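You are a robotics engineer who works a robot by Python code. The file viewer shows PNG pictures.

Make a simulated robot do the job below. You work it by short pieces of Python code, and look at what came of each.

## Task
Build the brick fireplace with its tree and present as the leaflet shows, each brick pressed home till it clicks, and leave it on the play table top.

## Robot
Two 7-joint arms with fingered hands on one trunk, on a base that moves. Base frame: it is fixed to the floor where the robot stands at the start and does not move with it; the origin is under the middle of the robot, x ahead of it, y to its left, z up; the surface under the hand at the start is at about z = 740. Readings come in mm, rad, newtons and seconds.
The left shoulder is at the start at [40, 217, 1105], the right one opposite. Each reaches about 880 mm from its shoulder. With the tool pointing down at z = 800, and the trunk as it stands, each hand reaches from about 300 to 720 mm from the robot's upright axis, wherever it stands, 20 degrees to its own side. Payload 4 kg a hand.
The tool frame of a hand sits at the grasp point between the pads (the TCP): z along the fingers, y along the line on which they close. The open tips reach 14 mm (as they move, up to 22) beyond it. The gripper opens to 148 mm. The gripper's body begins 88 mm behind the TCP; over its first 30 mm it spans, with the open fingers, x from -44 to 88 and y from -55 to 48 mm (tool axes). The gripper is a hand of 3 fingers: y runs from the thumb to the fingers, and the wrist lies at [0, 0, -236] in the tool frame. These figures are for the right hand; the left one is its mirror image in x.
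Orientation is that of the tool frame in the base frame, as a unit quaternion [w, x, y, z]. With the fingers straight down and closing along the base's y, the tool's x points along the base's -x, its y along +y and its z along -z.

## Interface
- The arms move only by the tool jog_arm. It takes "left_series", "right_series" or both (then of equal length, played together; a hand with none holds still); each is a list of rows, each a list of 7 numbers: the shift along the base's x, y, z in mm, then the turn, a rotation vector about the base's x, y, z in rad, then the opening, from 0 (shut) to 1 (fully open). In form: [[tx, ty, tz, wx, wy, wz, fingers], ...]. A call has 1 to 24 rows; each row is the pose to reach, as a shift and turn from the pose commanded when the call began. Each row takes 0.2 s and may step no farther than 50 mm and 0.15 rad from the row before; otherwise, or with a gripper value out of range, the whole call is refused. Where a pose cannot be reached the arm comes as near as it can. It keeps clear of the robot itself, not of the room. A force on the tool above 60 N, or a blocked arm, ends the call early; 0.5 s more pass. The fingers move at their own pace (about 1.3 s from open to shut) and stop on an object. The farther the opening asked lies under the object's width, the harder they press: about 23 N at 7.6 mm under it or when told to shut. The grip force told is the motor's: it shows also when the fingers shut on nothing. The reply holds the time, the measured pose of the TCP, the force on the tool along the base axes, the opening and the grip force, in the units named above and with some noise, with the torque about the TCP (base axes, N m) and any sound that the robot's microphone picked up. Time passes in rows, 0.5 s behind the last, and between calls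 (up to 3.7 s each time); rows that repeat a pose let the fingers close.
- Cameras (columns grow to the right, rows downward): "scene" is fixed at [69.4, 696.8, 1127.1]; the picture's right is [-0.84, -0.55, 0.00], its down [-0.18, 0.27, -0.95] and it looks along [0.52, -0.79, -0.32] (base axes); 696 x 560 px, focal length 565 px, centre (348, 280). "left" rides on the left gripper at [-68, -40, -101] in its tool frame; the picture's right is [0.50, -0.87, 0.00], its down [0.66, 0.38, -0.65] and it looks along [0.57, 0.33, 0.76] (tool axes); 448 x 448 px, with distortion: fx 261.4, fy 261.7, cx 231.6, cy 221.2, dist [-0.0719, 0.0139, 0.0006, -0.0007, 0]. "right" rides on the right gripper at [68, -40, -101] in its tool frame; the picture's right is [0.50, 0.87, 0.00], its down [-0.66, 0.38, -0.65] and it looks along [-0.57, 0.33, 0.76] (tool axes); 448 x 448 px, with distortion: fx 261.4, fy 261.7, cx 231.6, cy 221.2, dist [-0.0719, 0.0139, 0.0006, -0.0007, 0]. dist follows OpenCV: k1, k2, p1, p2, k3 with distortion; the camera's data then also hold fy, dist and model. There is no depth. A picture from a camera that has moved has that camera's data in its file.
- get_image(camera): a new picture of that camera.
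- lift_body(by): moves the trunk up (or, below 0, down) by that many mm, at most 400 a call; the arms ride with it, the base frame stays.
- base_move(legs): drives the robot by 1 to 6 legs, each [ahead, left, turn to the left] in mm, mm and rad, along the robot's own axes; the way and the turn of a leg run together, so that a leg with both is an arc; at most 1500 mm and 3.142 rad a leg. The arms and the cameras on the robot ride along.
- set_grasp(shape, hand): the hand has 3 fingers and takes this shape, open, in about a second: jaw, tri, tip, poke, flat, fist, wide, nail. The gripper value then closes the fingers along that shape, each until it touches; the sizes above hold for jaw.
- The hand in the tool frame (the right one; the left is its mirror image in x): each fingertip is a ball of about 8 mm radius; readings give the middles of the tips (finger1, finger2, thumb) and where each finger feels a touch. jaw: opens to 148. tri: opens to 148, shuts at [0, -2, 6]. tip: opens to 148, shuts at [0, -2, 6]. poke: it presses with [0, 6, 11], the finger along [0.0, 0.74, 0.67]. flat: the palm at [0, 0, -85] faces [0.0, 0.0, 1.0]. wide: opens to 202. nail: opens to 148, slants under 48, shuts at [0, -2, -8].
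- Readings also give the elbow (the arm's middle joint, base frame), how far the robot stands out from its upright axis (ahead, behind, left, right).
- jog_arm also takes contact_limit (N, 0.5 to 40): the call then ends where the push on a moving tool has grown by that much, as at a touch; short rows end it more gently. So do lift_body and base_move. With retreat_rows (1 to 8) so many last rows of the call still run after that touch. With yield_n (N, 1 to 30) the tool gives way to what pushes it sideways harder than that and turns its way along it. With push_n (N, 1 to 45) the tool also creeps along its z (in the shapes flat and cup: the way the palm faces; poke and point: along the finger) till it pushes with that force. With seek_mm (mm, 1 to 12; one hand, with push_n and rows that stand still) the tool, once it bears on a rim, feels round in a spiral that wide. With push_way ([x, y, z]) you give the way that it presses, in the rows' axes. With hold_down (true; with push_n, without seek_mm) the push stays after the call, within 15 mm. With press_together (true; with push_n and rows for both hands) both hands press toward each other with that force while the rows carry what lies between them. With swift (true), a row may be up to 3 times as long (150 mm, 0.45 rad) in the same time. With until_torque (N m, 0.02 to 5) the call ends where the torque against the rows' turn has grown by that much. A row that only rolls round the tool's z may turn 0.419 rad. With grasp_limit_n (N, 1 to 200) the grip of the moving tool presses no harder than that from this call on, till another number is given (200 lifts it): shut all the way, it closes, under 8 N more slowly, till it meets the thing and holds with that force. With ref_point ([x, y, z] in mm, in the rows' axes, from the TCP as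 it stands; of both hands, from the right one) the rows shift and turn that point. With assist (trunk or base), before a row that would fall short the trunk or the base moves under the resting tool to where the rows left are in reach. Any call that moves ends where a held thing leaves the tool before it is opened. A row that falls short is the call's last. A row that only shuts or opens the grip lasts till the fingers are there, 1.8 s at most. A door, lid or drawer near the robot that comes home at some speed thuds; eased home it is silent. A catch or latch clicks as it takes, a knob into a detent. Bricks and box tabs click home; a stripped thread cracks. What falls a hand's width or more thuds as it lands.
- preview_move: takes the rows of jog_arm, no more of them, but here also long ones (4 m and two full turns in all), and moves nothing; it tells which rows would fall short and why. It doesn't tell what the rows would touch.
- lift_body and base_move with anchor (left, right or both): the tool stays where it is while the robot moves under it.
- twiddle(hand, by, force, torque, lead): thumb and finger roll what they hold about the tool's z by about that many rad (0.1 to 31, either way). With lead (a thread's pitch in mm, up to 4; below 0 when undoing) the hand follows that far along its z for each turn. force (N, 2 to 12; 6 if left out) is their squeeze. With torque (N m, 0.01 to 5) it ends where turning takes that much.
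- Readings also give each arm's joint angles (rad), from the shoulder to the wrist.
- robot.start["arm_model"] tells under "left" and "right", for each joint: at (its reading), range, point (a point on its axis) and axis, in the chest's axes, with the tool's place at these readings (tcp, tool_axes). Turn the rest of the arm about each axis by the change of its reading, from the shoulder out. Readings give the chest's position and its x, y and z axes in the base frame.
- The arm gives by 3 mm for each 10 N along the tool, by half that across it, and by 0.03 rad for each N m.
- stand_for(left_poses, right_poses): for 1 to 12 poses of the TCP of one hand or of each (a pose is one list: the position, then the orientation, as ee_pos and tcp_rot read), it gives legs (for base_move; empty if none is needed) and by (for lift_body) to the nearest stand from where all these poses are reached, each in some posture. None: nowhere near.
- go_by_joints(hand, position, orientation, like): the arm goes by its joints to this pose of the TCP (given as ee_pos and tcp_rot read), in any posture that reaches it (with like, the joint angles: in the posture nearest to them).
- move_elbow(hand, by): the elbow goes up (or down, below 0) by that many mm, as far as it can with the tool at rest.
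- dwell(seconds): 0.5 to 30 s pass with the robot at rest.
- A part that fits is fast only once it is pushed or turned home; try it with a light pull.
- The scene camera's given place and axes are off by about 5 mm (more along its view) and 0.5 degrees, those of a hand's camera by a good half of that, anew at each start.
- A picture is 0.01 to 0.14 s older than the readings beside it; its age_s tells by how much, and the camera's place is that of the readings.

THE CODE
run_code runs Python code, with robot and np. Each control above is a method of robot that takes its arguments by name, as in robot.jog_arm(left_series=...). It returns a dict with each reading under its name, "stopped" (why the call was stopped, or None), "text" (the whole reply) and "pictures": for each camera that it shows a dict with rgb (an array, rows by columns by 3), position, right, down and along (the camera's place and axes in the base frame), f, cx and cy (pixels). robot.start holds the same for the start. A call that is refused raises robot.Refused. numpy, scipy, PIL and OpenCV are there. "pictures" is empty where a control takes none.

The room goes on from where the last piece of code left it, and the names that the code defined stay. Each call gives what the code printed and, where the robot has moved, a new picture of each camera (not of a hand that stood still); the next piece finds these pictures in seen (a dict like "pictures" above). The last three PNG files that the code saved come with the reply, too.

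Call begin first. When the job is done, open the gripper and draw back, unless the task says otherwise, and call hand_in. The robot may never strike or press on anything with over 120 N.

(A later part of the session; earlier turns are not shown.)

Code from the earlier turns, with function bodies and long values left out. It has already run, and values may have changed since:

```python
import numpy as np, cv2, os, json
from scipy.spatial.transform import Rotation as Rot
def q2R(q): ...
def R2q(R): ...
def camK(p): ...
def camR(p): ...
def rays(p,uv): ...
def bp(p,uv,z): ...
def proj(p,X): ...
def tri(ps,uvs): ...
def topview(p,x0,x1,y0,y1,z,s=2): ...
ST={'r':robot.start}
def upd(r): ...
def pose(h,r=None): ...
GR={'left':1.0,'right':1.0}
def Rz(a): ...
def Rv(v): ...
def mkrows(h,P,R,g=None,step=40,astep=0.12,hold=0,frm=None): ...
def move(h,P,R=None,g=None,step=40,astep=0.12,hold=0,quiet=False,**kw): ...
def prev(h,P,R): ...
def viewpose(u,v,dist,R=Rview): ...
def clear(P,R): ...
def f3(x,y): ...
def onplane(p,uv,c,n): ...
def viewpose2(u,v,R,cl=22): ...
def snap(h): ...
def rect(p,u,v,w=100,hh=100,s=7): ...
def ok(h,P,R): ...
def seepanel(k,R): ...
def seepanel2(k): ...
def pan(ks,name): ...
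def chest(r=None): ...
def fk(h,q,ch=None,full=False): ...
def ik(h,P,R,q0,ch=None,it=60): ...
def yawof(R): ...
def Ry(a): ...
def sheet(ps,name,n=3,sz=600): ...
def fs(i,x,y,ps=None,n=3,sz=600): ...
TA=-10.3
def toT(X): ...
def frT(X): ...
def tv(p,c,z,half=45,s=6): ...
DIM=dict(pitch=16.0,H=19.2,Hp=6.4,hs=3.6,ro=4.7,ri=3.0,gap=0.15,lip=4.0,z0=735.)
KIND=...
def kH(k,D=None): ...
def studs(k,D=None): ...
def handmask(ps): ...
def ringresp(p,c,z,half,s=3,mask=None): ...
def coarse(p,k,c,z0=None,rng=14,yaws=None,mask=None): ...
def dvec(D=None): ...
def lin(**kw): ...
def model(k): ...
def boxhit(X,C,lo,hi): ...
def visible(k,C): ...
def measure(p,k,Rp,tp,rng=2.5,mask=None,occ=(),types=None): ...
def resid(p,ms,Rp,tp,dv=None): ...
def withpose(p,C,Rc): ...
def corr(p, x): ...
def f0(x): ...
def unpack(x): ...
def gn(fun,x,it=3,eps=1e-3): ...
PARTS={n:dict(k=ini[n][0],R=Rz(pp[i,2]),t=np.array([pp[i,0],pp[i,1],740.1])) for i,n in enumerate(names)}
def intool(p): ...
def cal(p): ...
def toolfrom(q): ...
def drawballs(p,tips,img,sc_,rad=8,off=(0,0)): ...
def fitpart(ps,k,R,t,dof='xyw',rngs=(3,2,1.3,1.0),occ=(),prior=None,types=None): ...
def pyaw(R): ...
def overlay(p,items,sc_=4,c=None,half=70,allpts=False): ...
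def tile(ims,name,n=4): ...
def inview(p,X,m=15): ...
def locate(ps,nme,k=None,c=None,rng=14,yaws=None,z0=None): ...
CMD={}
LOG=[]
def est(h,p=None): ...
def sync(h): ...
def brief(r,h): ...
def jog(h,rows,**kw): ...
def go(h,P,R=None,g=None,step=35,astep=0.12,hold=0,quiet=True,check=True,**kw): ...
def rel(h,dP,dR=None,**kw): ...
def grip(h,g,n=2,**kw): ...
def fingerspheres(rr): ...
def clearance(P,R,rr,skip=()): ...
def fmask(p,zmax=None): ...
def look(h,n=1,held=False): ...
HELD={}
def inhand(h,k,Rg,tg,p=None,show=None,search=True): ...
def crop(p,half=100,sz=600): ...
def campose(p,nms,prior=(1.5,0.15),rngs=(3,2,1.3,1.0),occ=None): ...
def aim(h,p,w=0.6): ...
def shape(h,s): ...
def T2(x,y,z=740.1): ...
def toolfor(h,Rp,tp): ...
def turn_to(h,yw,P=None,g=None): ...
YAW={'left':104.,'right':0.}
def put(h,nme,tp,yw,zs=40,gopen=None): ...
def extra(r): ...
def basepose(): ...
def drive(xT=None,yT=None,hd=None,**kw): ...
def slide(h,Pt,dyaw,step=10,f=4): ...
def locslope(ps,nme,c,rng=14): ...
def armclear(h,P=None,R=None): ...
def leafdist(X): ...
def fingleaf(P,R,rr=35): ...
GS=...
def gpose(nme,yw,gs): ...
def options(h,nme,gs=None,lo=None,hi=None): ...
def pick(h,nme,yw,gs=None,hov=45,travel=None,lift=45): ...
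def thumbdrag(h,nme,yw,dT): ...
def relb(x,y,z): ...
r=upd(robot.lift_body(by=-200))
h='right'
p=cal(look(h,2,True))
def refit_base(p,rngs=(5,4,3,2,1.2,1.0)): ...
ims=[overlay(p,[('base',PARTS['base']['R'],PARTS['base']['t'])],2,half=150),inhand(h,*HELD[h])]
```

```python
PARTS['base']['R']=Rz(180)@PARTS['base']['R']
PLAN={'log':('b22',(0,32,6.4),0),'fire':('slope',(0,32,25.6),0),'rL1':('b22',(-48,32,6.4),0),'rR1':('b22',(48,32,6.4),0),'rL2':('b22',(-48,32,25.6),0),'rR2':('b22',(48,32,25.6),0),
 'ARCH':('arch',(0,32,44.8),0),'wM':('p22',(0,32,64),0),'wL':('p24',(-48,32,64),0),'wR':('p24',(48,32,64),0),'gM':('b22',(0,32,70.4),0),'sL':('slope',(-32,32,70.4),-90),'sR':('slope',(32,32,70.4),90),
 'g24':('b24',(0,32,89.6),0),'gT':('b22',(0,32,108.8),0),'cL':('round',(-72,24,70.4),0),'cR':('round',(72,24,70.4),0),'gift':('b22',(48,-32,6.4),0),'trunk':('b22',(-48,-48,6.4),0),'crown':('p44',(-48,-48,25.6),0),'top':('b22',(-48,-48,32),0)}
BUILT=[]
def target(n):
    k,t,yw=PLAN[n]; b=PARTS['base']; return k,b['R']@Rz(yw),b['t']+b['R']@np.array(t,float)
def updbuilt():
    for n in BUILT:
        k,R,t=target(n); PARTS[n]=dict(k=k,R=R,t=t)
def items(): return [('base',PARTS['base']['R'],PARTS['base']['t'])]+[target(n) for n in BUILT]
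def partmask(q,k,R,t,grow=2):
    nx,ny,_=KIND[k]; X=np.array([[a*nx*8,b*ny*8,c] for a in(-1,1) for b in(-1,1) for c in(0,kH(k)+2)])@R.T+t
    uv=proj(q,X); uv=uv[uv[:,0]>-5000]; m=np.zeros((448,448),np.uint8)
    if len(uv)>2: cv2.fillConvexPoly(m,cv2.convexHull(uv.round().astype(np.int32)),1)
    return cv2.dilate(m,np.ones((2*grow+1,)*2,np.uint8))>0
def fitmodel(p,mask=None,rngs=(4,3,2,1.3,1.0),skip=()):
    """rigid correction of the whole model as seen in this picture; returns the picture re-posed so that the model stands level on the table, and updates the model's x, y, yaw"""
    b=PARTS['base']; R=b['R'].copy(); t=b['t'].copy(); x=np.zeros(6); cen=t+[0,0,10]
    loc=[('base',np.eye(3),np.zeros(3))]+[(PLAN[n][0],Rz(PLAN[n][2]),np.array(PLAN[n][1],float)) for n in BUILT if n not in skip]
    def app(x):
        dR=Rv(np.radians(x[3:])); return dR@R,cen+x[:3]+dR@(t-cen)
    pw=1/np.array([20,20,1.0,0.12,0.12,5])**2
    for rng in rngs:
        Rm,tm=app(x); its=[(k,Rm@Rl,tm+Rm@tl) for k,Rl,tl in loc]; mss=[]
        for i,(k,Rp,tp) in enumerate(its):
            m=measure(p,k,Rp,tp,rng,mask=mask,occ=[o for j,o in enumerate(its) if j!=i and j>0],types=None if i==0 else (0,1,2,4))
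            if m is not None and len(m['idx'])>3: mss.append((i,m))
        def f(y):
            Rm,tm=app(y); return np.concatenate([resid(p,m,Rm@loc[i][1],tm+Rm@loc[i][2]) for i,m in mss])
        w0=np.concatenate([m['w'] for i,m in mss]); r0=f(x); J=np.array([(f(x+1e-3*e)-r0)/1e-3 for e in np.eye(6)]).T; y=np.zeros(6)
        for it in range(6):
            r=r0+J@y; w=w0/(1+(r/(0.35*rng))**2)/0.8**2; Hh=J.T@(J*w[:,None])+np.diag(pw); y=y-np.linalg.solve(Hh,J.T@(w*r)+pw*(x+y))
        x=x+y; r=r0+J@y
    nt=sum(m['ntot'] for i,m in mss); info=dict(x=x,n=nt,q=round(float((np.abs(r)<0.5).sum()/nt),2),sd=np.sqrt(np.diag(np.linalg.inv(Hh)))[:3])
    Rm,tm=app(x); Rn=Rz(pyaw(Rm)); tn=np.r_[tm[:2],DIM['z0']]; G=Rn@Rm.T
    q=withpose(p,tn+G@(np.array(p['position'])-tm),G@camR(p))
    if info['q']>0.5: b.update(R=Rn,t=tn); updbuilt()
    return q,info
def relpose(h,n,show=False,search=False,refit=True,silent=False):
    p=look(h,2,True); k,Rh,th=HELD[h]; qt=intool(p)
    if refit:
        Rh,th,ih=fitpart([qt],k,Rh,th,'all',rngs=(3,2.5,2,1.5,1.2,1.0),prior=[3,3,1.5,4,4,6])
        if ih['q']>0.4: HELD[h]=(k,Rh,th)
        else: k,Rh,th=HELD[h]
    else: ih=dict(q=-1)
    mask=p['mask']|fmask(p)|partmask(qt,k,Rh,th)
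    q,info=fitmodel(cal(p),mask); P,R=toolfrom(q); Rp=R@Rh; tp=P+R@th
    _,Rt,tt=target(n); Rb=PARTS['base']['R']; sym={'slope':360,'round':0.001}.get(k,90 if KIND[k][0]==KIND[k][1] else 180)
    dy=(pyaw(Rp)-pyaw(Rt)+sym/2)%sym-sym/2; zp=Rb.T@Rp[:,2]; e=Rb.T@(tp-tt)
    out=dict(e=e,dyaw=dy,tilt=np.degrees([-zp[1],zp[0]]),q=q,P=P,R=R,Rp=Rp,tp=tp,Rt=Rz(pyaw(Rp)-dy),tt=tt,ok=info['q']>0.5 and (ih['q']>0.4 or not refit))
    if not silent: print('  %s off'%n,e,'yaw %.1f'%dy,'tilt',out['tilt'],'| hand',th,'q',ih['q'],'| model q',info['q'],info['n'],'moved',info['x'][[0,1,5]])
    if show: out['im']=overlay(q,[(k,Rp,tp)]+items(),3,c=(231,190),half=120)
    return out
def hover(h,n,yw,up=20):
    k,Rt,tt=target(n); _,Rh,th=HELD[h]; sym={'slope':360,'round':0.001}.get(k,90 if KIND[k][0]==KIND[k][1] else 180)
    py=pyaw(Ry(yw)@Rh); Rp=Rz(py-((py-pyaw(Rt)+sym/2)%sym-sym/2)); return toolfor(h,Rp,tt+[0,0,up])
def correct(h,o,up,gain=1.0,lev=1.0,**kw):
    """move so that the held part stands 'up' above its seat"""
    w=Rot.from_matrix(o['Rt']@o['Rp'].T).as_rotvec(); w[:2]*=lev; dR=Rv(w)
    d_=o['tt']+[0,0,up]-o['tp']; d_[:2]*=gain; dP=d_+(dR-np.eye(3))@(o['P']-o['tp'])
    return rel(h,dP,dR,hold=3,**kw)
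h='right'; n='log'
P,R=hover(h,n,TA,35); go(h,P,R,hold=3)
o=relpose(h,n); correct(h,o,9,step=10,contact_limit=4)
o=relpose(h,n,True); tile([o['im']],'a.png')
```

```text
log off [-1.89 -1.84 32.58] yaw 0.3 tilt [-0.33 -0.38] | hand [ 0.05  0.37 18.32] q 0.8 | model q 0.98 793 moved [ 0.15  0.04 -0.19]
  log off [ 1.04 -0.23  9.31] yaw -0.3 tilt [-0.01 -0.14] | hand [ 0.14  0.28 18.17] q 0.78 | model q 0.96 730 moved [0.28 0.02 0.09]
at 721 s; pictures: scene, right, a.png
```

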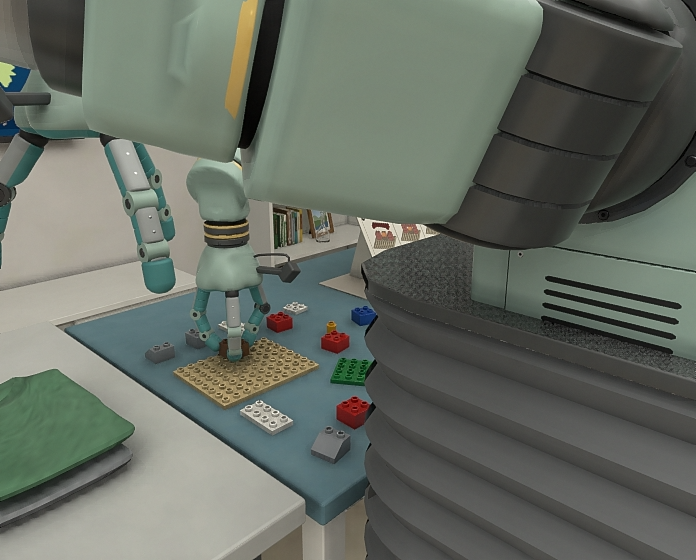

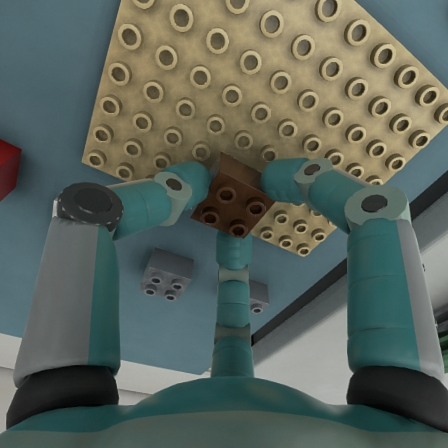

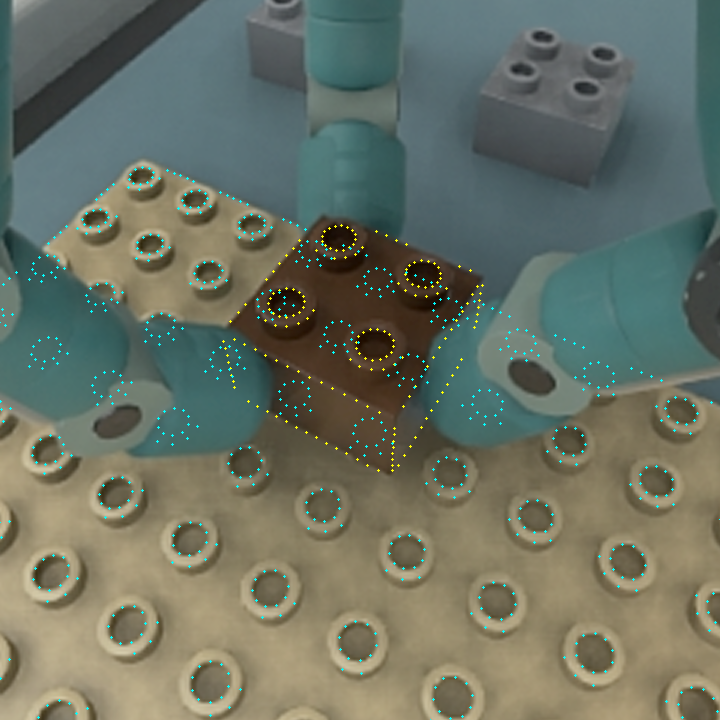

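```python
correct(h,o,6,gain=0.6,step=3,contact_limit=3)
o=relpose(h,n)
r=correct(h,o,-1,gain=0.4,step=0.6,contact_limit=3); brief(r,h)
o=relpose(h,n,True); tile([o['im']],'a.png')
print(r['text'])
```

```text
log off [0.47 0.62 4.6 ] yaw -0.3 tilt [0.   0.51] | hand [ 0.03  0.52 18.46] q 0.8 | model q 0.96 715 moved [-1.2  -0.22 -0.  ]
r t=725 P [614.9 171.1 768.1] yaw -11.4 [0.15 0.33] F [0.4, 0.1, 0.5] w 32.6 gf 23.3 ["stopped in row 10 (right hand): the force on the tool changed by as much as was asked; the commanded pose now lies on the row's line, as far along as the tool got"]
r t=725 P [614.9 171.1 768.1] yaw -11.4 [0.15 0.33] F [0.4, 0.1, 0.5] w 32.6 gf 23.3 ["stopped in row 10 (right hand): the force on the tool changed by as much as was asked; the commanded pose now lies on the row's line, as far along as the tool got"]
  log off [0.03 0.23 3.12] yaw -0.1 tilt [0.22 0.13] | hand [-0.05  0.56 18.32] q 0.81 | model q 0.95 710 moved [1.29 1.01 0.23]
time_s: 725.3
left_ee_pos: [465.3, 446.6, 997.0]
left_tcp_rot: [-0.006, 0.938, -0.345, 0.002]
left_contact_force: [0.6, -0.1, 0.9]
left_ft_torque: [0.01, -0.01, 0.02]
left_grip_width: 147.3
left_grip_force: 0.0
left_shape: jaw
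left_fingertips: [[-71.0, 42.1, 6.0], [71.5, 41.5, 5.7], [0.5, -82.0, 5.5]]
left_joint angles: [1.991, 1.009, -1.628, 2.272, -1.916, 2.039, 1.635]
left_elbow: [381.5, 719.5, 1206.3]
right_ee_pos: [614.9, 171.1, 768.1]
right_tcp_rot: [-0.003, 0.099, 0.995, 0.001]
right_contact_force: [0.4, 0.1, 0.5]
right_ft_torque: [-0.01, -0.05, -0.01]
right_grip_width: 32.6
right_grip_force: 23.3
right_shape: jaw
right_fingertips: [[19.7, 12.8, 5.1], [-19.8, 14.3, 4.3], [-0.3, -19.8, 4.3]]
right_touch: [[15.8, 13.5, 5.5], [-16.5, 15.2, 5.8], [0.4, -15.7, 4.8]]
right_joint angles: [1.363, 0.087, -1.555, 1.168, -2.327, 1.784, 2.119]
right_elbow: [407.0, -25.3, 1040.8]
right joints allow a turn about the tool's z of: [1.222, -5.061]
trunk travel left (down, up): [-287.0, 218.0]
robot x, y, heading: [49.7, 262.1, -0.181]
stands out: [633.0, 275.0, 576.0, 283.0]
chest position: [71.3, 259.1, 1119.4]
chest axes: [[0.9832, -0.1817, -0.0188], [0.1817, 0.9833, -0.0016], [0.0188, -0.0019, 0.9998]]
stopped in row 10 (right hand): the force on the tool changed by as much as was asked; the commanded pose now lies on the row's line, as far along as the tool got
at 725 s; pictures: scene, right, a.png
```

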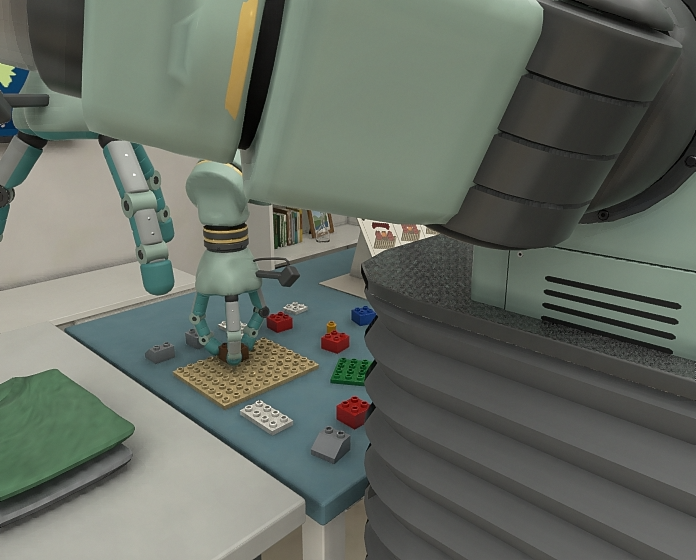

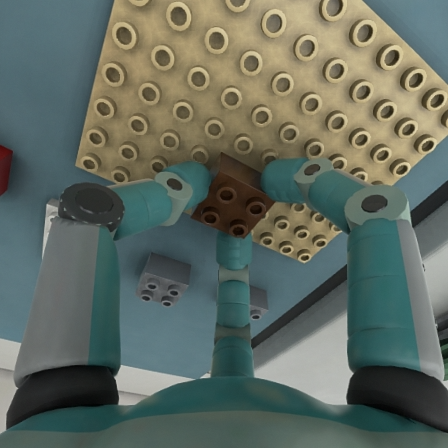

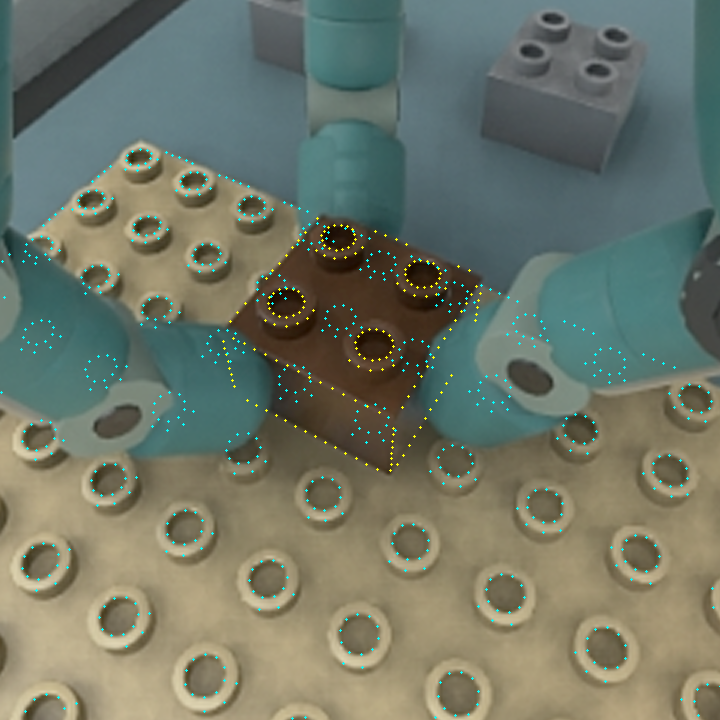

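```python
def push(h,f,n=8,**kw):
    r=jog(h,[[0]*6+[GR[h]]]*n,push_n=f,**kw); brief(r,h); print('   ',r.get(h+'_touch'),r[h+'_ft_torque']); return r
r=push(h,12); o=relpose(h,n)
if o['e'][2]>0.8:
    r=push(h,22); o=relpose(h,n)
o=relpose(h,n,True); tile([o['im']],'a.png')
```

```text
r t=728 P [614.9 171.6 765. ] yaw -11.4 [0.24 0.09] F [-0.56, -0.49, 9.09] w 33.4 gf 22.7 []
    [[16.2, 13.4, 4.9], [-15.8, 12.0, 4.9], [-0.2, -15.6, 6.4]] [-0.01, 0.02, 0.01]
  log off [ 0.04  0.31 -0.03] yaw -0.0 tilt [ 0.39 -1.18] | hand [ 0.02  0.17 17.49] q 0.8 | model q 0.93 687 moved [-0.26 -1.53 -0.01]
  log off [0.08 0.25 0.07] yaw -0.0 tilt [ 0.4  -1.18] | hand [ 0.09  0.12 17.38] q 0.8 | model q 0.93 687 moved [-0.  0. -0.]
at 728 s; pictures: scene, right, a.png
```

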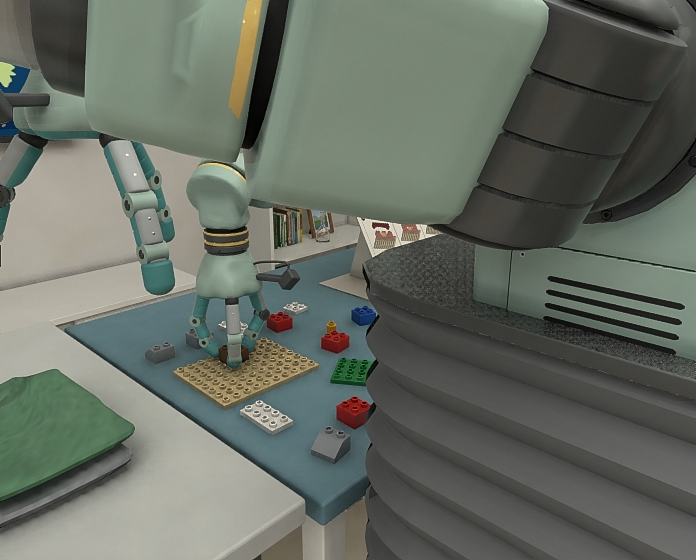

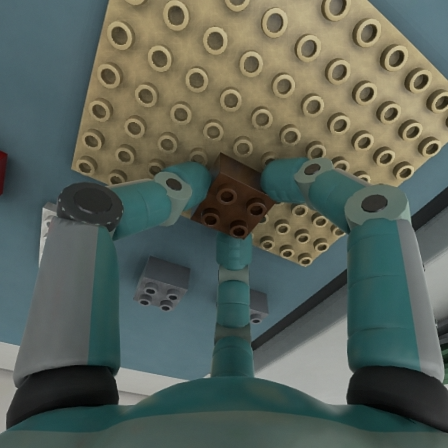

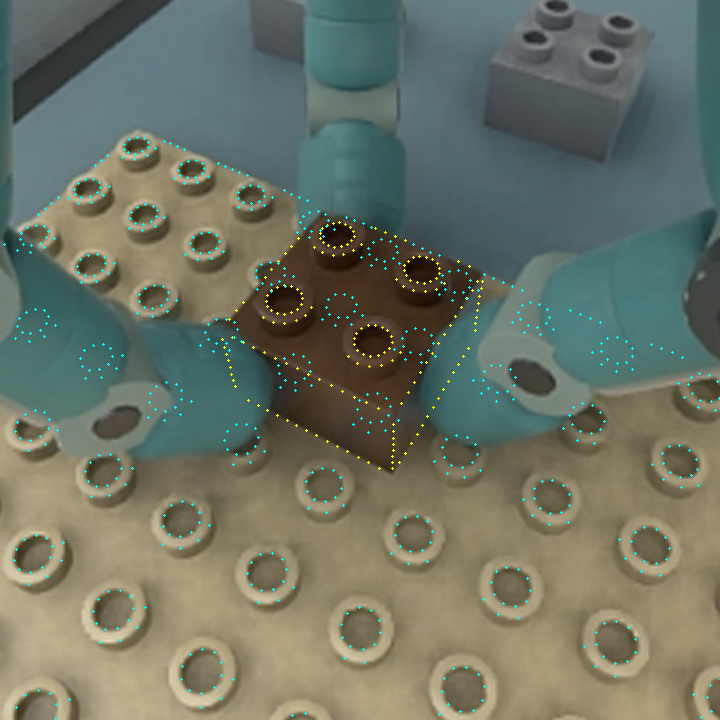

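```python
print(LOG[-1][3][-400:])
r=push(h,22); o=relpose(h,n,True); tile([o['im']],'a.png'); print(r['text'][-300:], [k for k in r.keys() if k not in robot.start])
```

```text
-1.555, 1.155, -2.328, 1.773, 2.117]
right_elbow: [401.8, -22.0, 1039.2]
right joints allow a turn about the tool's z of: [1.222, -5.061]
trunk travel left (down, up): [-287.0, 218.0]
robot x, y, heading: [49.7, 262.1, -0.181]
stands out: [633.0, 275.0, 576.0, 282.0]
chest position: [71.7, 258.6, 1116.9]
chest axes: [[0.9832, -0.1818, -0.0174], [0.1818, 0.9833, -0.0013], [0.0174, -0.0019, 0.9998]]
r t=729 P [615.9 172.1 763.3] yaw -11.4 [0.36 0.19] F [-2.48, -0.71, 19.55] w 35.4 gf 22.8 ['heard: click']
    [[17.4, 10.2, 5.5], [-16.2, 10.9, 5.1], [0.2, -16.9, 5.1]] [0.05, 0.11, 0.01]
  log off [-0.02  0.35 -0.24] yaw -0.0 tilt [ 0.36 -0.87] | hand [ 0.07 -0.94 16.84] q 0.77 | model q 0.93 686 moved [ 0.25 -0.34 -0.04]
's z of: [1.222, -5.061]
trunk travel left (down, up): [-287.0, 218.0]
robot x, y, heading: [49.7, 262.1, -0.181]
stands out: [634.0, 275.0, 576.0, 281.0]
chest position: [68.6, 260.0, 1118.8]
chest axes: [[0.9832, -0.1818, -0.0156], [0.1818, 0.9833, -0.0012], [0.0155, -0.0016, 0.9999]]
heard: click ['left_mean force', 'right_mean force', 'right_touch', "right joints allow a turn about the tool's z of", 'heard']
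at 729 s; pictures: scene, a.png
```

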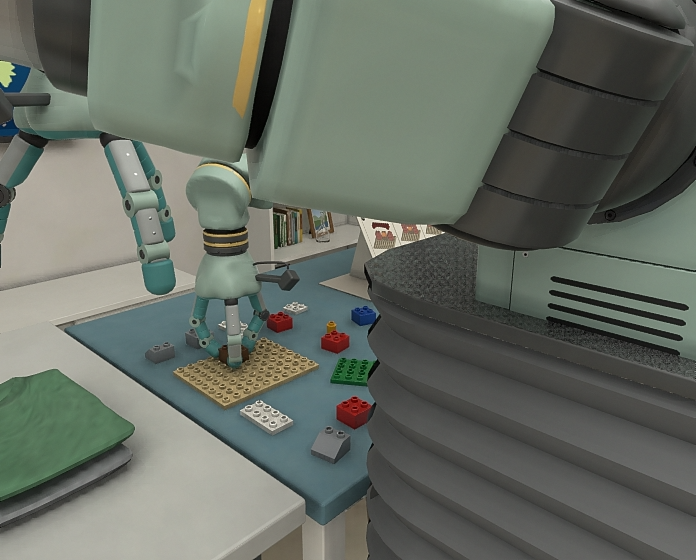

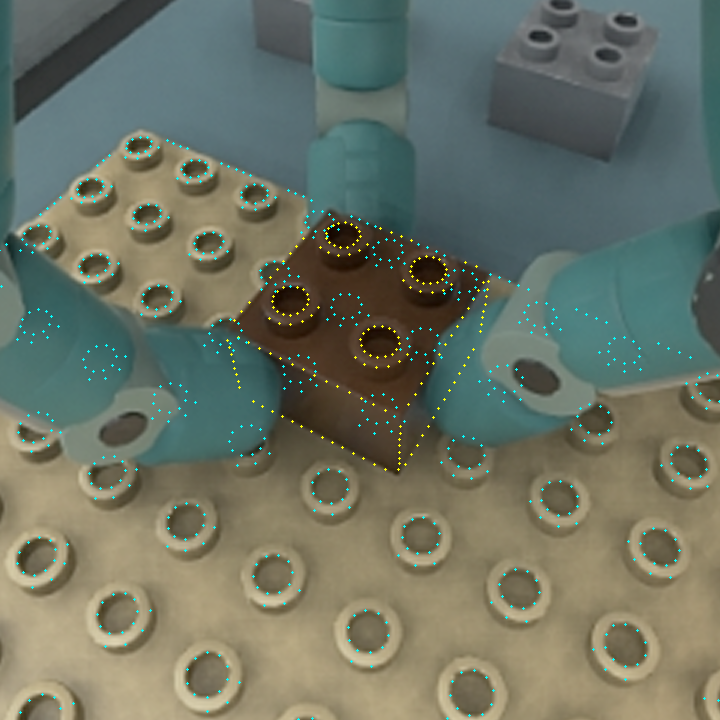

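```python
def release(h,n,g=None,up=45,relax=2.5):
    rel(h,[0,0,relax],hold=1)
    w=ST['r'][h+'_grip_width']; r=grip(h,g or (w+13)/148,4); brief(r,h); HELD.pop(h,None)
    r=rel(h,[0,0,12],step=4); r=rel(h,[0,0,up-12],step=12,hold=3)
    if n not in BUILT: BUILT.append(n)
    updbuilt()
def check(h,n,p=None):
    p=p or look(h,2); q,info=fitmodel(cal(p),p['mask'],skip=[n]); k,Rt,tt=target(n); oc=[target(m) for m in BUILT if m!=n]
    R_,t_,i2=fitpart([q],k,Rt,tt,'all',rngs=(3,2.5,2,1.3,1.0),prior=[3,3,3,3,3,5],occ=oc,types=(0,1,2,4))
    Rb=PARTS['base']['R']; zp=Rb.T@R_[:,2]
    print('  check',n,Rb.T@(t_-tt),'yaw %.1f'%pyaw(R_@Rt.T),'tilt',np.degrees([-zp[1],zp[0]]),'q',i2['q'],i2.get('sd'),'model q',info['q'],'moved',info['x'][[0,1,5]])
    return overlay(q,[(k,Rt,tt)],4,half=75)
release(h,'log'); ims=[check(h,'log')]
options(h,'orange'); options(h,'orange',dict(GS['slope'],q=2))
tile(ims,'a.png')
```

```text
r t=733 P [615.  172.6 764.8] yaw -11.4 [0.26 0.32] F [-0.08, -0.01, 0.29] w 48.1 gf 0.0 []
  check log [ 0.13  0.19 -0.14] yaw -0.1 tilt [ 0.32 -0.81] q 0.8 [0.4  0.16 0.69 0.75 0.69 0.38] model q 0.89 moved [-0.18  1.52  0.24]
  yaw 156.2 (rel 167) (19.8, 'arch') leaf 125 (114, 4)
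  yaw -23.8 (rel -13) (29.4, 'gray22') leaf 114 (164, 0)
at 735 s; pictures: scene, right, a.png
```

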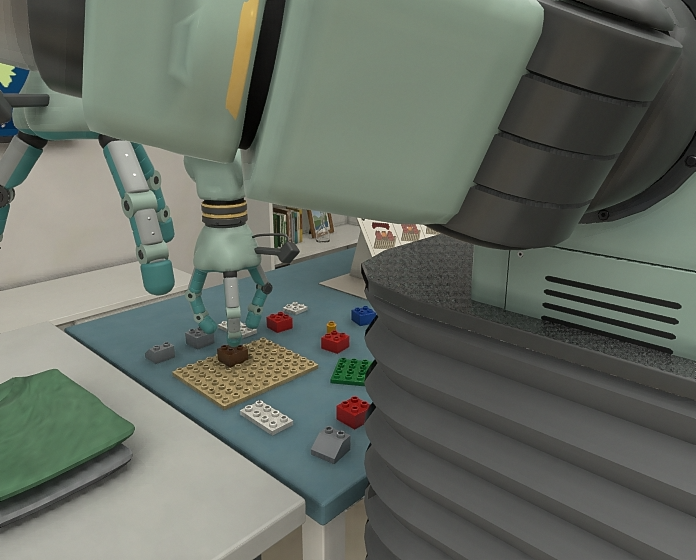

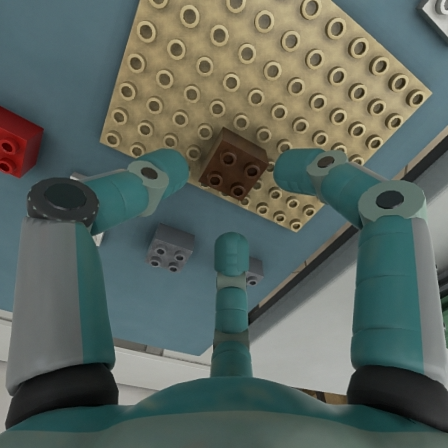

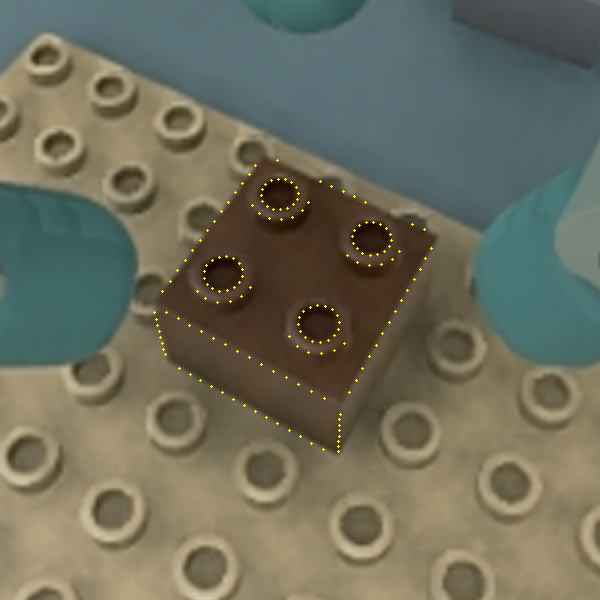

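```python
go(h,[*CMD[h][0][:2],860]); go(h,T2(420,0,860))
ims=pick(h,'orange',-23.8,dict(q=2,y=-1,z=3,f=23))
def approach(h,n,yw,zt=None,up=30,low=6.5,show=True):
    P,R=hover(h,n,yw,up); zt=zt or max(P[2]+25,850)
    if CMD[h][0][2]<zt-2: go(h,[*CMD[h][0][:2],zt])
    turn_to(h,yw,[P[0],P[1],zt]); go(h,P,R,step=20,hold=3)
    o=relpose(h,n); assert o['ok']
    correct(h,o,12,step=8,contact_limit=4); o=relpose(h,n); assert o['ok']
    correct(h,o,low,gain=0.6,step=3,contact_limit=3); o=relpose(h,n,show); assert o['ok']
    return o
n='fire'; o=approach(h,n,90+TA)
tile(ims+[cv2.resize(o['im'],(600,600))],'a.png',3)
```

```text
orange w 33.4 gf 23.4 [[21.0, 11.4, -8.2], [-22.1, 12.2, -8.6], [0.0, -24.5, -8.9]] [[16.2, 13.4, -3.0], [-15.9, 12.3, -1.8], [0.4, -18.9, -5.1]]
in hand slope t [-0.18 -2.86  2.01] yaw -179.4 tilt [-1.26 -0.25] {'n': 139, 'inl': 114, 'med': 0.17, 'q': 0.69, 'sd': array([0.28, 0.13, 0.35, 0.3 , 0.41, 0.31])}
  fire off [ 1.53 -0.48 28.21] yaw 0.1 tilt [ 0.86 -0.04] | hand [-0.09 -2.9   1.89] q 0.75 | model q 0.94 735 moved [ 1.1   0.74 -0.02]
  fire off [-0.5  -0.36 13.99] yaw 0.2 tilt [-0.2   0.01] | hand [ 0.01 -3.    1.9 ] q 0.76 | model q 0.93 760 moved [ 0.95  0.2  -0.08]
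  fire off [-0.62 -1.    4.99] yaw -0.3 tilt [-0.52 -0.04] | hand [ 0.11 -2.95  1.79] q 0.75 | model q 0.93 769 moved [-0.2  -0.91  0.07]
at 762 s; pictures: scene, right, a.png
```

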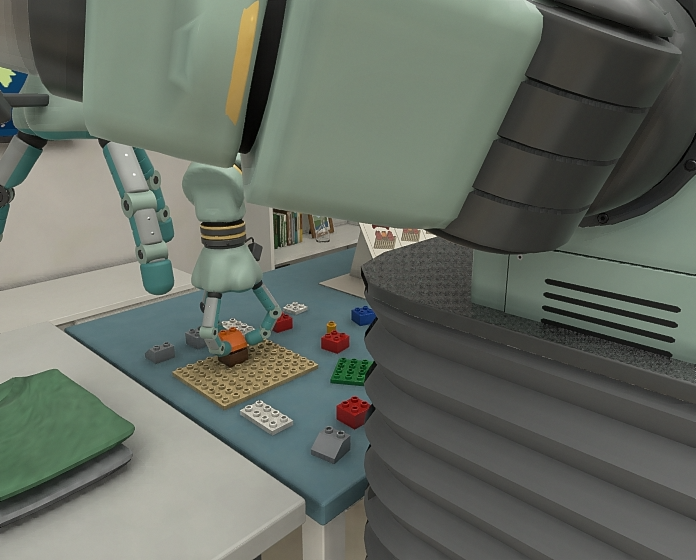

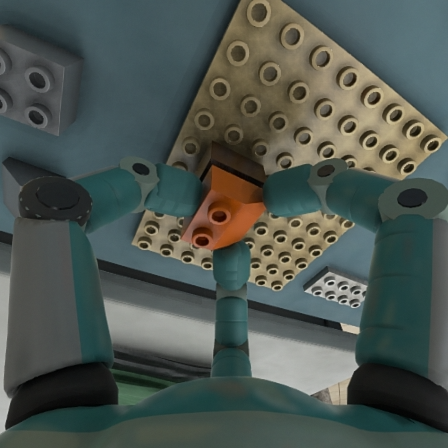

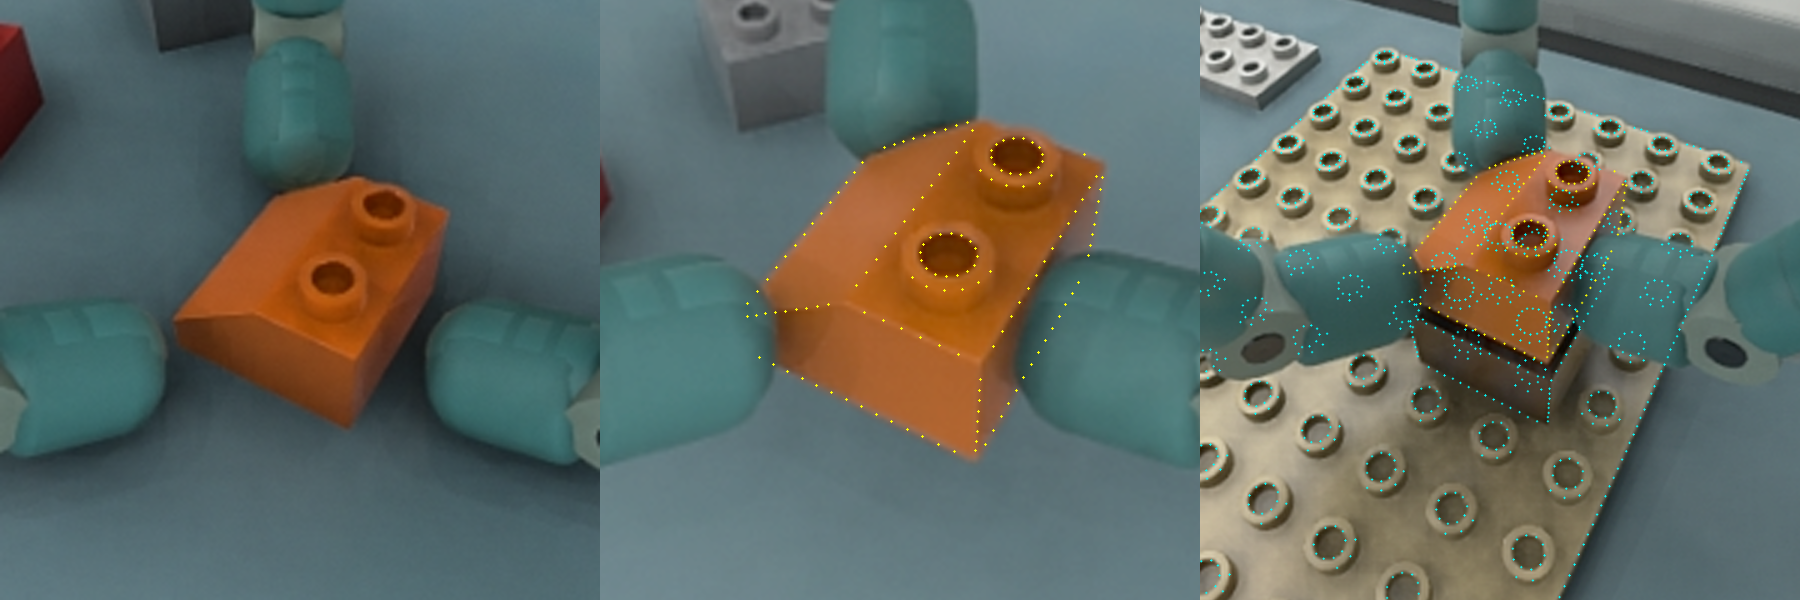

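```python
def seat(h,n,o,tries=4,tol=0.9):
    for i in range(tries):
        r=correct(h,o,-1,gain=0.6,step=0.6,contact_limit=3)
        o=relpose(h,n)
        if np.hypot(*o['e'][:2])<tol or o['e'][2]<2.5: return o
        correct(h,o,6,gain=0.5,step=2); o=relpose(h,n)
    return o
o=seat(h,n,o)
if np.hypot(*o['e'][:2])<0.9:
    r=push(h,8,6); o=relpose(h,n)
o=relpose(h,n,True,silent=True); tile([o['im']],'a.png')
```

```text
r t=764 P [612.4 174.1 772. ] yaw 77.8 [0.3  2.01] F [-0.1, 0.1, -1.4] w 33.3 gf 22.7 ["stopped in row 8 (right hand): the force on the tool changed by as much as was asked; the commanded pose now lies on the row's line, as far along as the tool got"]
  fire off [-0.03 -0.05  3.64] yaw -0.1 tilt [-0.3   0.15] | hand [ 0.09 -2.95  1.82] q 0.73 | model q 0.93 765 moved [-1.87  1.    0.02]
r t=765 P [612.7 172.9 771.4] yaw 78.0 [0.17 1.61] F [-0.97, -1.05, 6.43] w 33.7 gf 23.1 []
    [[16.4, 13.2, -1.4], [-15.8, 13.5, -2.2], [2.1, -17.4, -5.5]] [-0.01, 0.03, -0.01]
  fire off [-0.07 -0.06  3.14] yaw -0.0 tilt [ 0.29 -0.09] | hand [ 0.22 -2.92  1.44] q 0.79 | model q 0.95 747 moved [ 2.07 -0.54 -0.06]
at 765 s; pictures: scene, a.png
```

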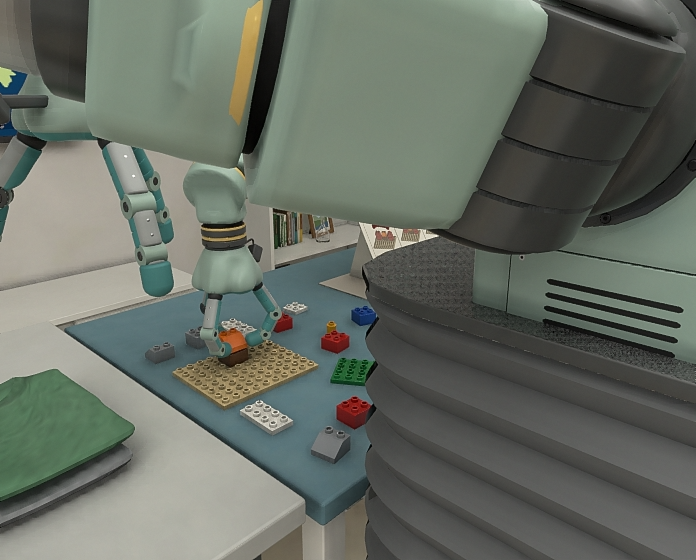

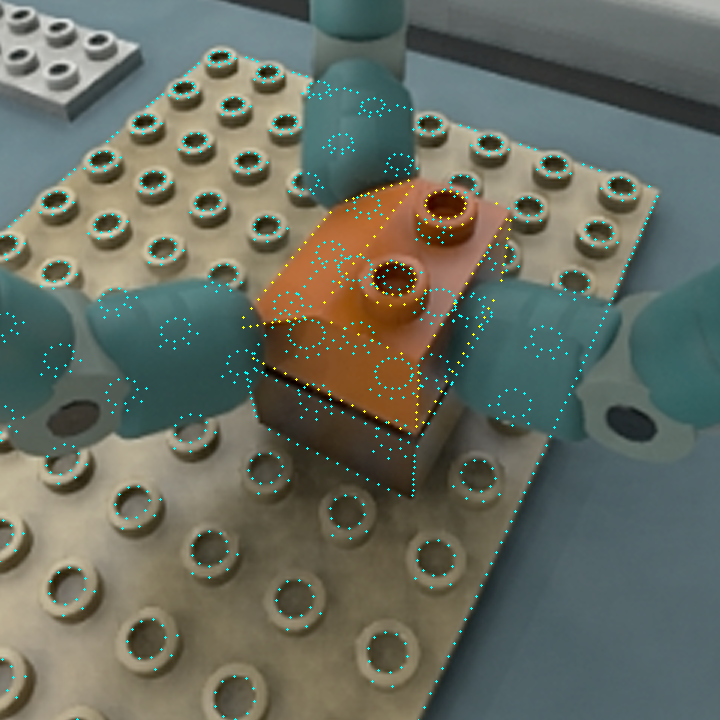

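```python
def clicked(r): return 'click' in str(r.get('heard',''))
def drivehome(h,n,forces=(14,19,24),rows=7):
    for f in forces:
        r=push(h,f,rows); o=relpose(h,n,True)
        if clicked(r): return True,o
        if abs(o['tilt']).max()>5 or np.hypot(*o['e'][:2])>1.5 or not o['ok']: break
    return False,o
done,o=drivehome(h,n); tile([o['im']],'a.png'); print(done)
```

```text
r t=767 P [612.5 174.1 767.8] yaw 77.8 [0.15 1.45] F [-1.42, -0.71, 10.3] w 34.3 gf 22.9 ['heard: click']
    [[15.7, 12.2, -1.9], [-15.8, 13.6, -2.3], [1.8, -19.0, -4.7]] [-0.02, 0.0, -0.01]
  fire off [-0.13 -0.1   0.17] yaw -0.2 tilt [ 0.11 -0.03] | hand [ 0.07 -2.84  1.26] q 0.75 | model q 0.94 737 moved [-1.58 -0.91 -0.02]
True
at 767 s; pictures: scene, right, a.png
```

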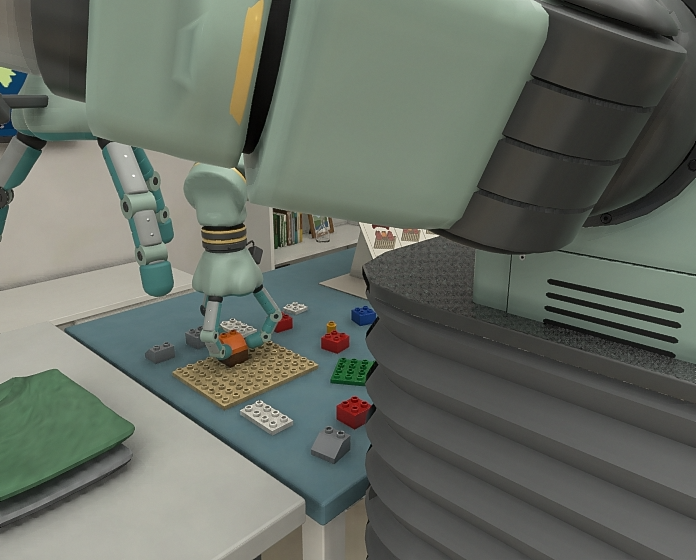

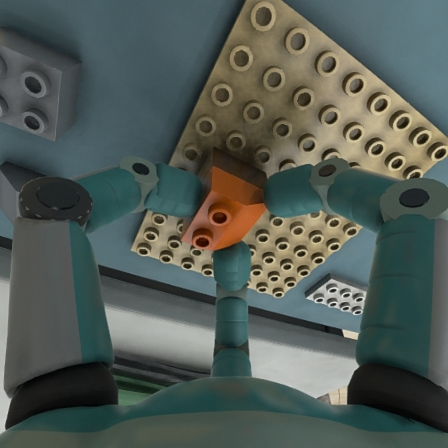

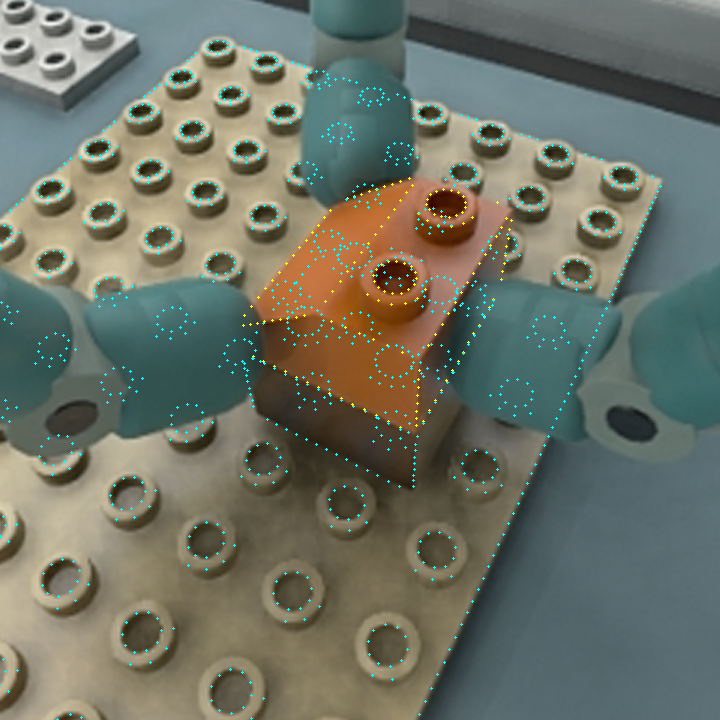

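```python
release(h,'fire'); ims=[check(h,'fire')]
def seatclear(n,ywT,gs):
    k,Rt,tt=target(n); R=Ry(pyaw(PARTS['base']['R'])+90+ywT); P=tt-R@[gs.get('x',0),gs['y'],gs['z']]; dz=15 if gs['shape']=='nail' else 0
    return [clearance(P+[0,0,dz],R,rr,['base',n]) for rr in (24,32)]
for n_,yw in (('rL1',180),('rR1',0)): print(n_,seatclear(n_,yw,GS['b22']))
for n_ in ('red1','red2','red3','red4'): print(n_); options(h,n_)
tile(ims,'a.png')
```

```text
r t=769 P [612.4 174.  768.1] yaw 78.1 [0.19 1.77] F [0.19, -0.13, 0.4] w 48.2 gf 0.0 []
  check fire [-0.61 -0.39 -0.68] yaw -0.1 tilt [-0.23  0.29] q 0.9 [0.16 0.52 0.87 0.67 0.47 0.41] model q 0.87 moved [-0.03  0.94  0.02]
rL1 [(7.5, 'fire'), (8.9, 'fire')]
rR1 [(7.5, 'fire'), (8.9, 'fire')]
red1
  yaw -16.4 (rel -6) (17.6, 'white24b') leaf 133 (143, 8)
  yaw 73.6 (rel 84) (15.0, 'base') leaf 140 (76, 4)
  yaw 163.6 (rel 174) (5.4, 'white24b') leaf 161 (139, 0)
red2
  yaw -2.4 (rel 8) (10.1, 'green44') leaf 136 (171, 0)
  yaw 87.6 (rel 98) (9.4, 'green44') leaf 151 (106, 4)
  yaw 177.6 (rel 188) (-5.0, 'y2') leaf 154 (168, 0)
red3
  yaw -12.1 (rel -2) (13.9, 'slope1') leaf 326 (60, 6)
  yaw 77.9 (rel 88) (4.6, 'slope1') leaf 341 (263, 16)
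  yaw 167.9 (rel 178) (6.6, 'slope1') leaf 317 (261, 16)
red4
  yaw -43.1 (rel -33) (1.7, 'arch') leaf 153 (76, 5)
  yaw 46.9 (rel 57) (10.4, 'arch') leaf 164 (77, 5)
  yaw 136.9 (rel 147) (20.6, 'arch') leaf 179 (79, 5)
  yaw 226.9 (rel 237) (4.7, 'arch') leaf 158 (85, 5)
at 772 s; pictures: scene, right, a.png
```

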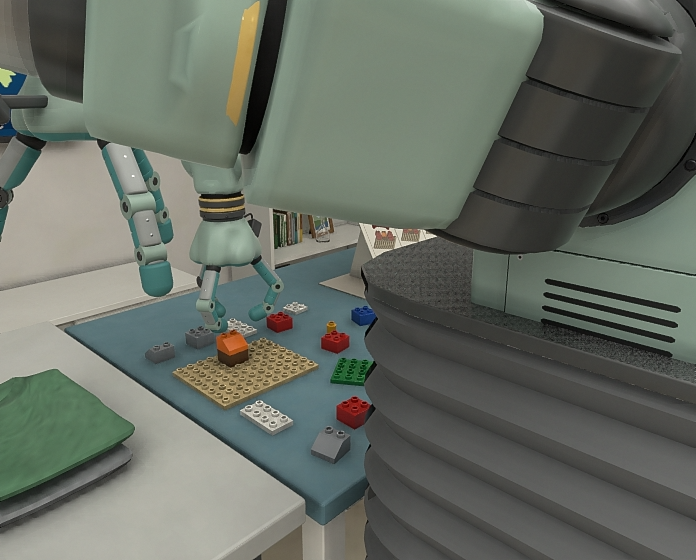

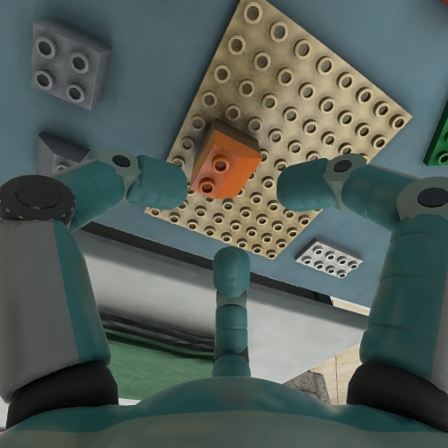

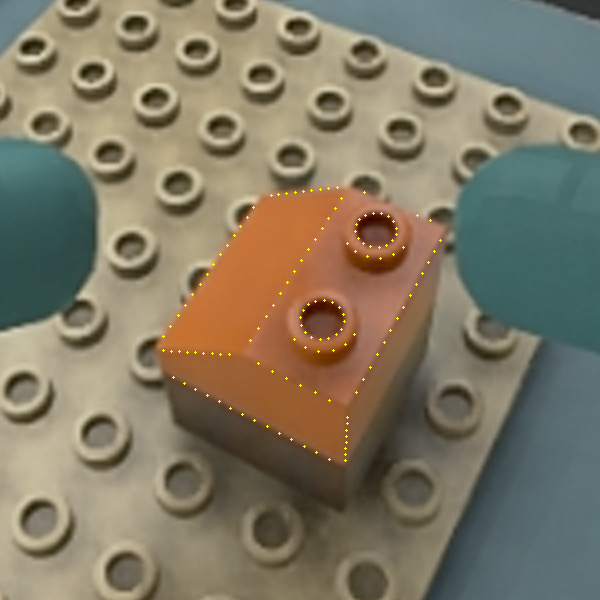

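```python
def mount(h,n,ywT,zt=None,forces=(14,19,24),low=6.5):
    o=approach(h,n,pyaw(PARTS['base']['R'])+90+ywT,zt,low=low); o=seat(h,n,o)
    if np.hypot(*o['e'][:2])>=0.9: o=relpose(h,n,True); print('NOT CENTRED'); return False,[cv2.resize(o['im'],(600,600))]
    done,o=drivehome(h,n,forces); ims=[cv2.resize(o['im'],(600,600))]
    if done: release(h,n); ims.append(check(h,n))
    print('CLICKED' if done else 'NO CLICK',n); return done,ims
GS['b22']['z']=21
go(h,[*CMD[h][0][:2],860])
ims=pick(h,'red4',136.9)
done,i2=mount(h,'rL1',180)
tile(ims+i2,'a.png',2)
```

```text
red4 w 33.2 gf 23.6 [[20.8, 12.0, 5.8], [-20.0, 11.0, 5.9], [-0.2, -21.0, 4.2]] [[16.9, 11.9, 4.2], [-14.7, 10.3, 5.7], [-0.5, -16.1, 4.5]]
in hand b22 t [ 0.82 -1.04 19.3 ] yaw -89.7 tilt [-2.4  -0.33] {'n': 154, 'inl': 147, 'med': 0.14, 'q': 0.85, 'sd': array([0.23, 0.14, 0.35, 0.45, 0.41, 0.33])}
  rL1 off [-0.09  1.73 26.43] yaw -0.1 tilt [ 0.31 -0.56] | hand [ 1.05 -0.12 19.51] q 0.83 | model q 0.93 606 moved [0.32 0.07 0.1 ]
  rL1 off [-0.29 -0.05 12.59] yaw 0.1 tilt [-0.09 -0.12] | hand [ 1.15 -0.12 19.4 ] q 0.83 | model q 0.92 574 moved [-0.58 -0.65 -0.08]
  rL1 off [1.   0.53 7.19] yaw -0.3 tilt [-0.1 -0.1] | hand [ 1.13 -0.05 19.28] q 0.81 | model q 0.95 566 moved [-0.43  0.51  0.15]
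r t=800 P [622.9 220.3 770.3] yaw 168.5 [-1.89  0.65] F [0.1, 0.3, 0.9] w 31.8 gf 22.8 ["stopped in row 11 (right hand): the force on the tool changed by as much as was asked; the commanded pose now lies on the row's line, as far along as the tool got"]
  rL1 off [ 0.33 -0.33  2.79] yaw -0.0 tilt [ 0.01 -0.12] | hand [ 1.05  0.04 19.45] q 0.82 | model q 0.91 563 moved [-0.28 -0.35 -0.11]
r t=802 P [622.7 220.3 764.9] yaw 168.6 [-1.92  0.42] F [-0.94, -0.9, 9.65] w 32.6 gf 23.1 []
    [[17.3, 12.4, 4.3], [-14.9, 12.5, 5.9], [-0.1, -14.7, 4.1]] [-0.04, 0.07, -0.01]
  rL1 off [ 0.23 -0.26 -0.12] yaw 0.0 tilt [0.12 0.77] | hand [ 0.86  0.56 18.35] q 0.79 | model q 0.9 536 moved [ 0.22  0.57 -0.04]
r t=803 P [623.7 221.  763.8] yaw 168.5 [-1.92  0.42] F [-1.76, -1.17, 16.96] w 34.2 gf 23.2 ['heard: click']
    [[17.7, 10.9, 5.1], [-14.4, 11.0, 5.8], [0.7, -15.0, 4.0]] [-0.04, 0.07, -0.03]
  rL1 off [ 0.27 -0.28 -0.44] yaw -0.0 tilt [0.01 0.04] | hand [ 1.19  0.52 17.52] q 0.78 | model q 0.89 529 moved [0.32 0.53 0.11]
r t=806 P [623.4 221.6 765.1] yaw 168.6 [-1.78  0.64] F [-0.15, -0.13, 0.53] w 46.5 gf 0.1 []
  check rL1 [ 0.44 -0.43 -0.81] yaw 0.2 tilt [ 0.06 -0.26] q 0.83 [0.38 0.17 0.68 0.74 0.72 0.39] model q 0.84 moved [-0.13  0.56  0.36]
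CLICKED rL1
at 809 s; pictures: scene, right, a.png
```

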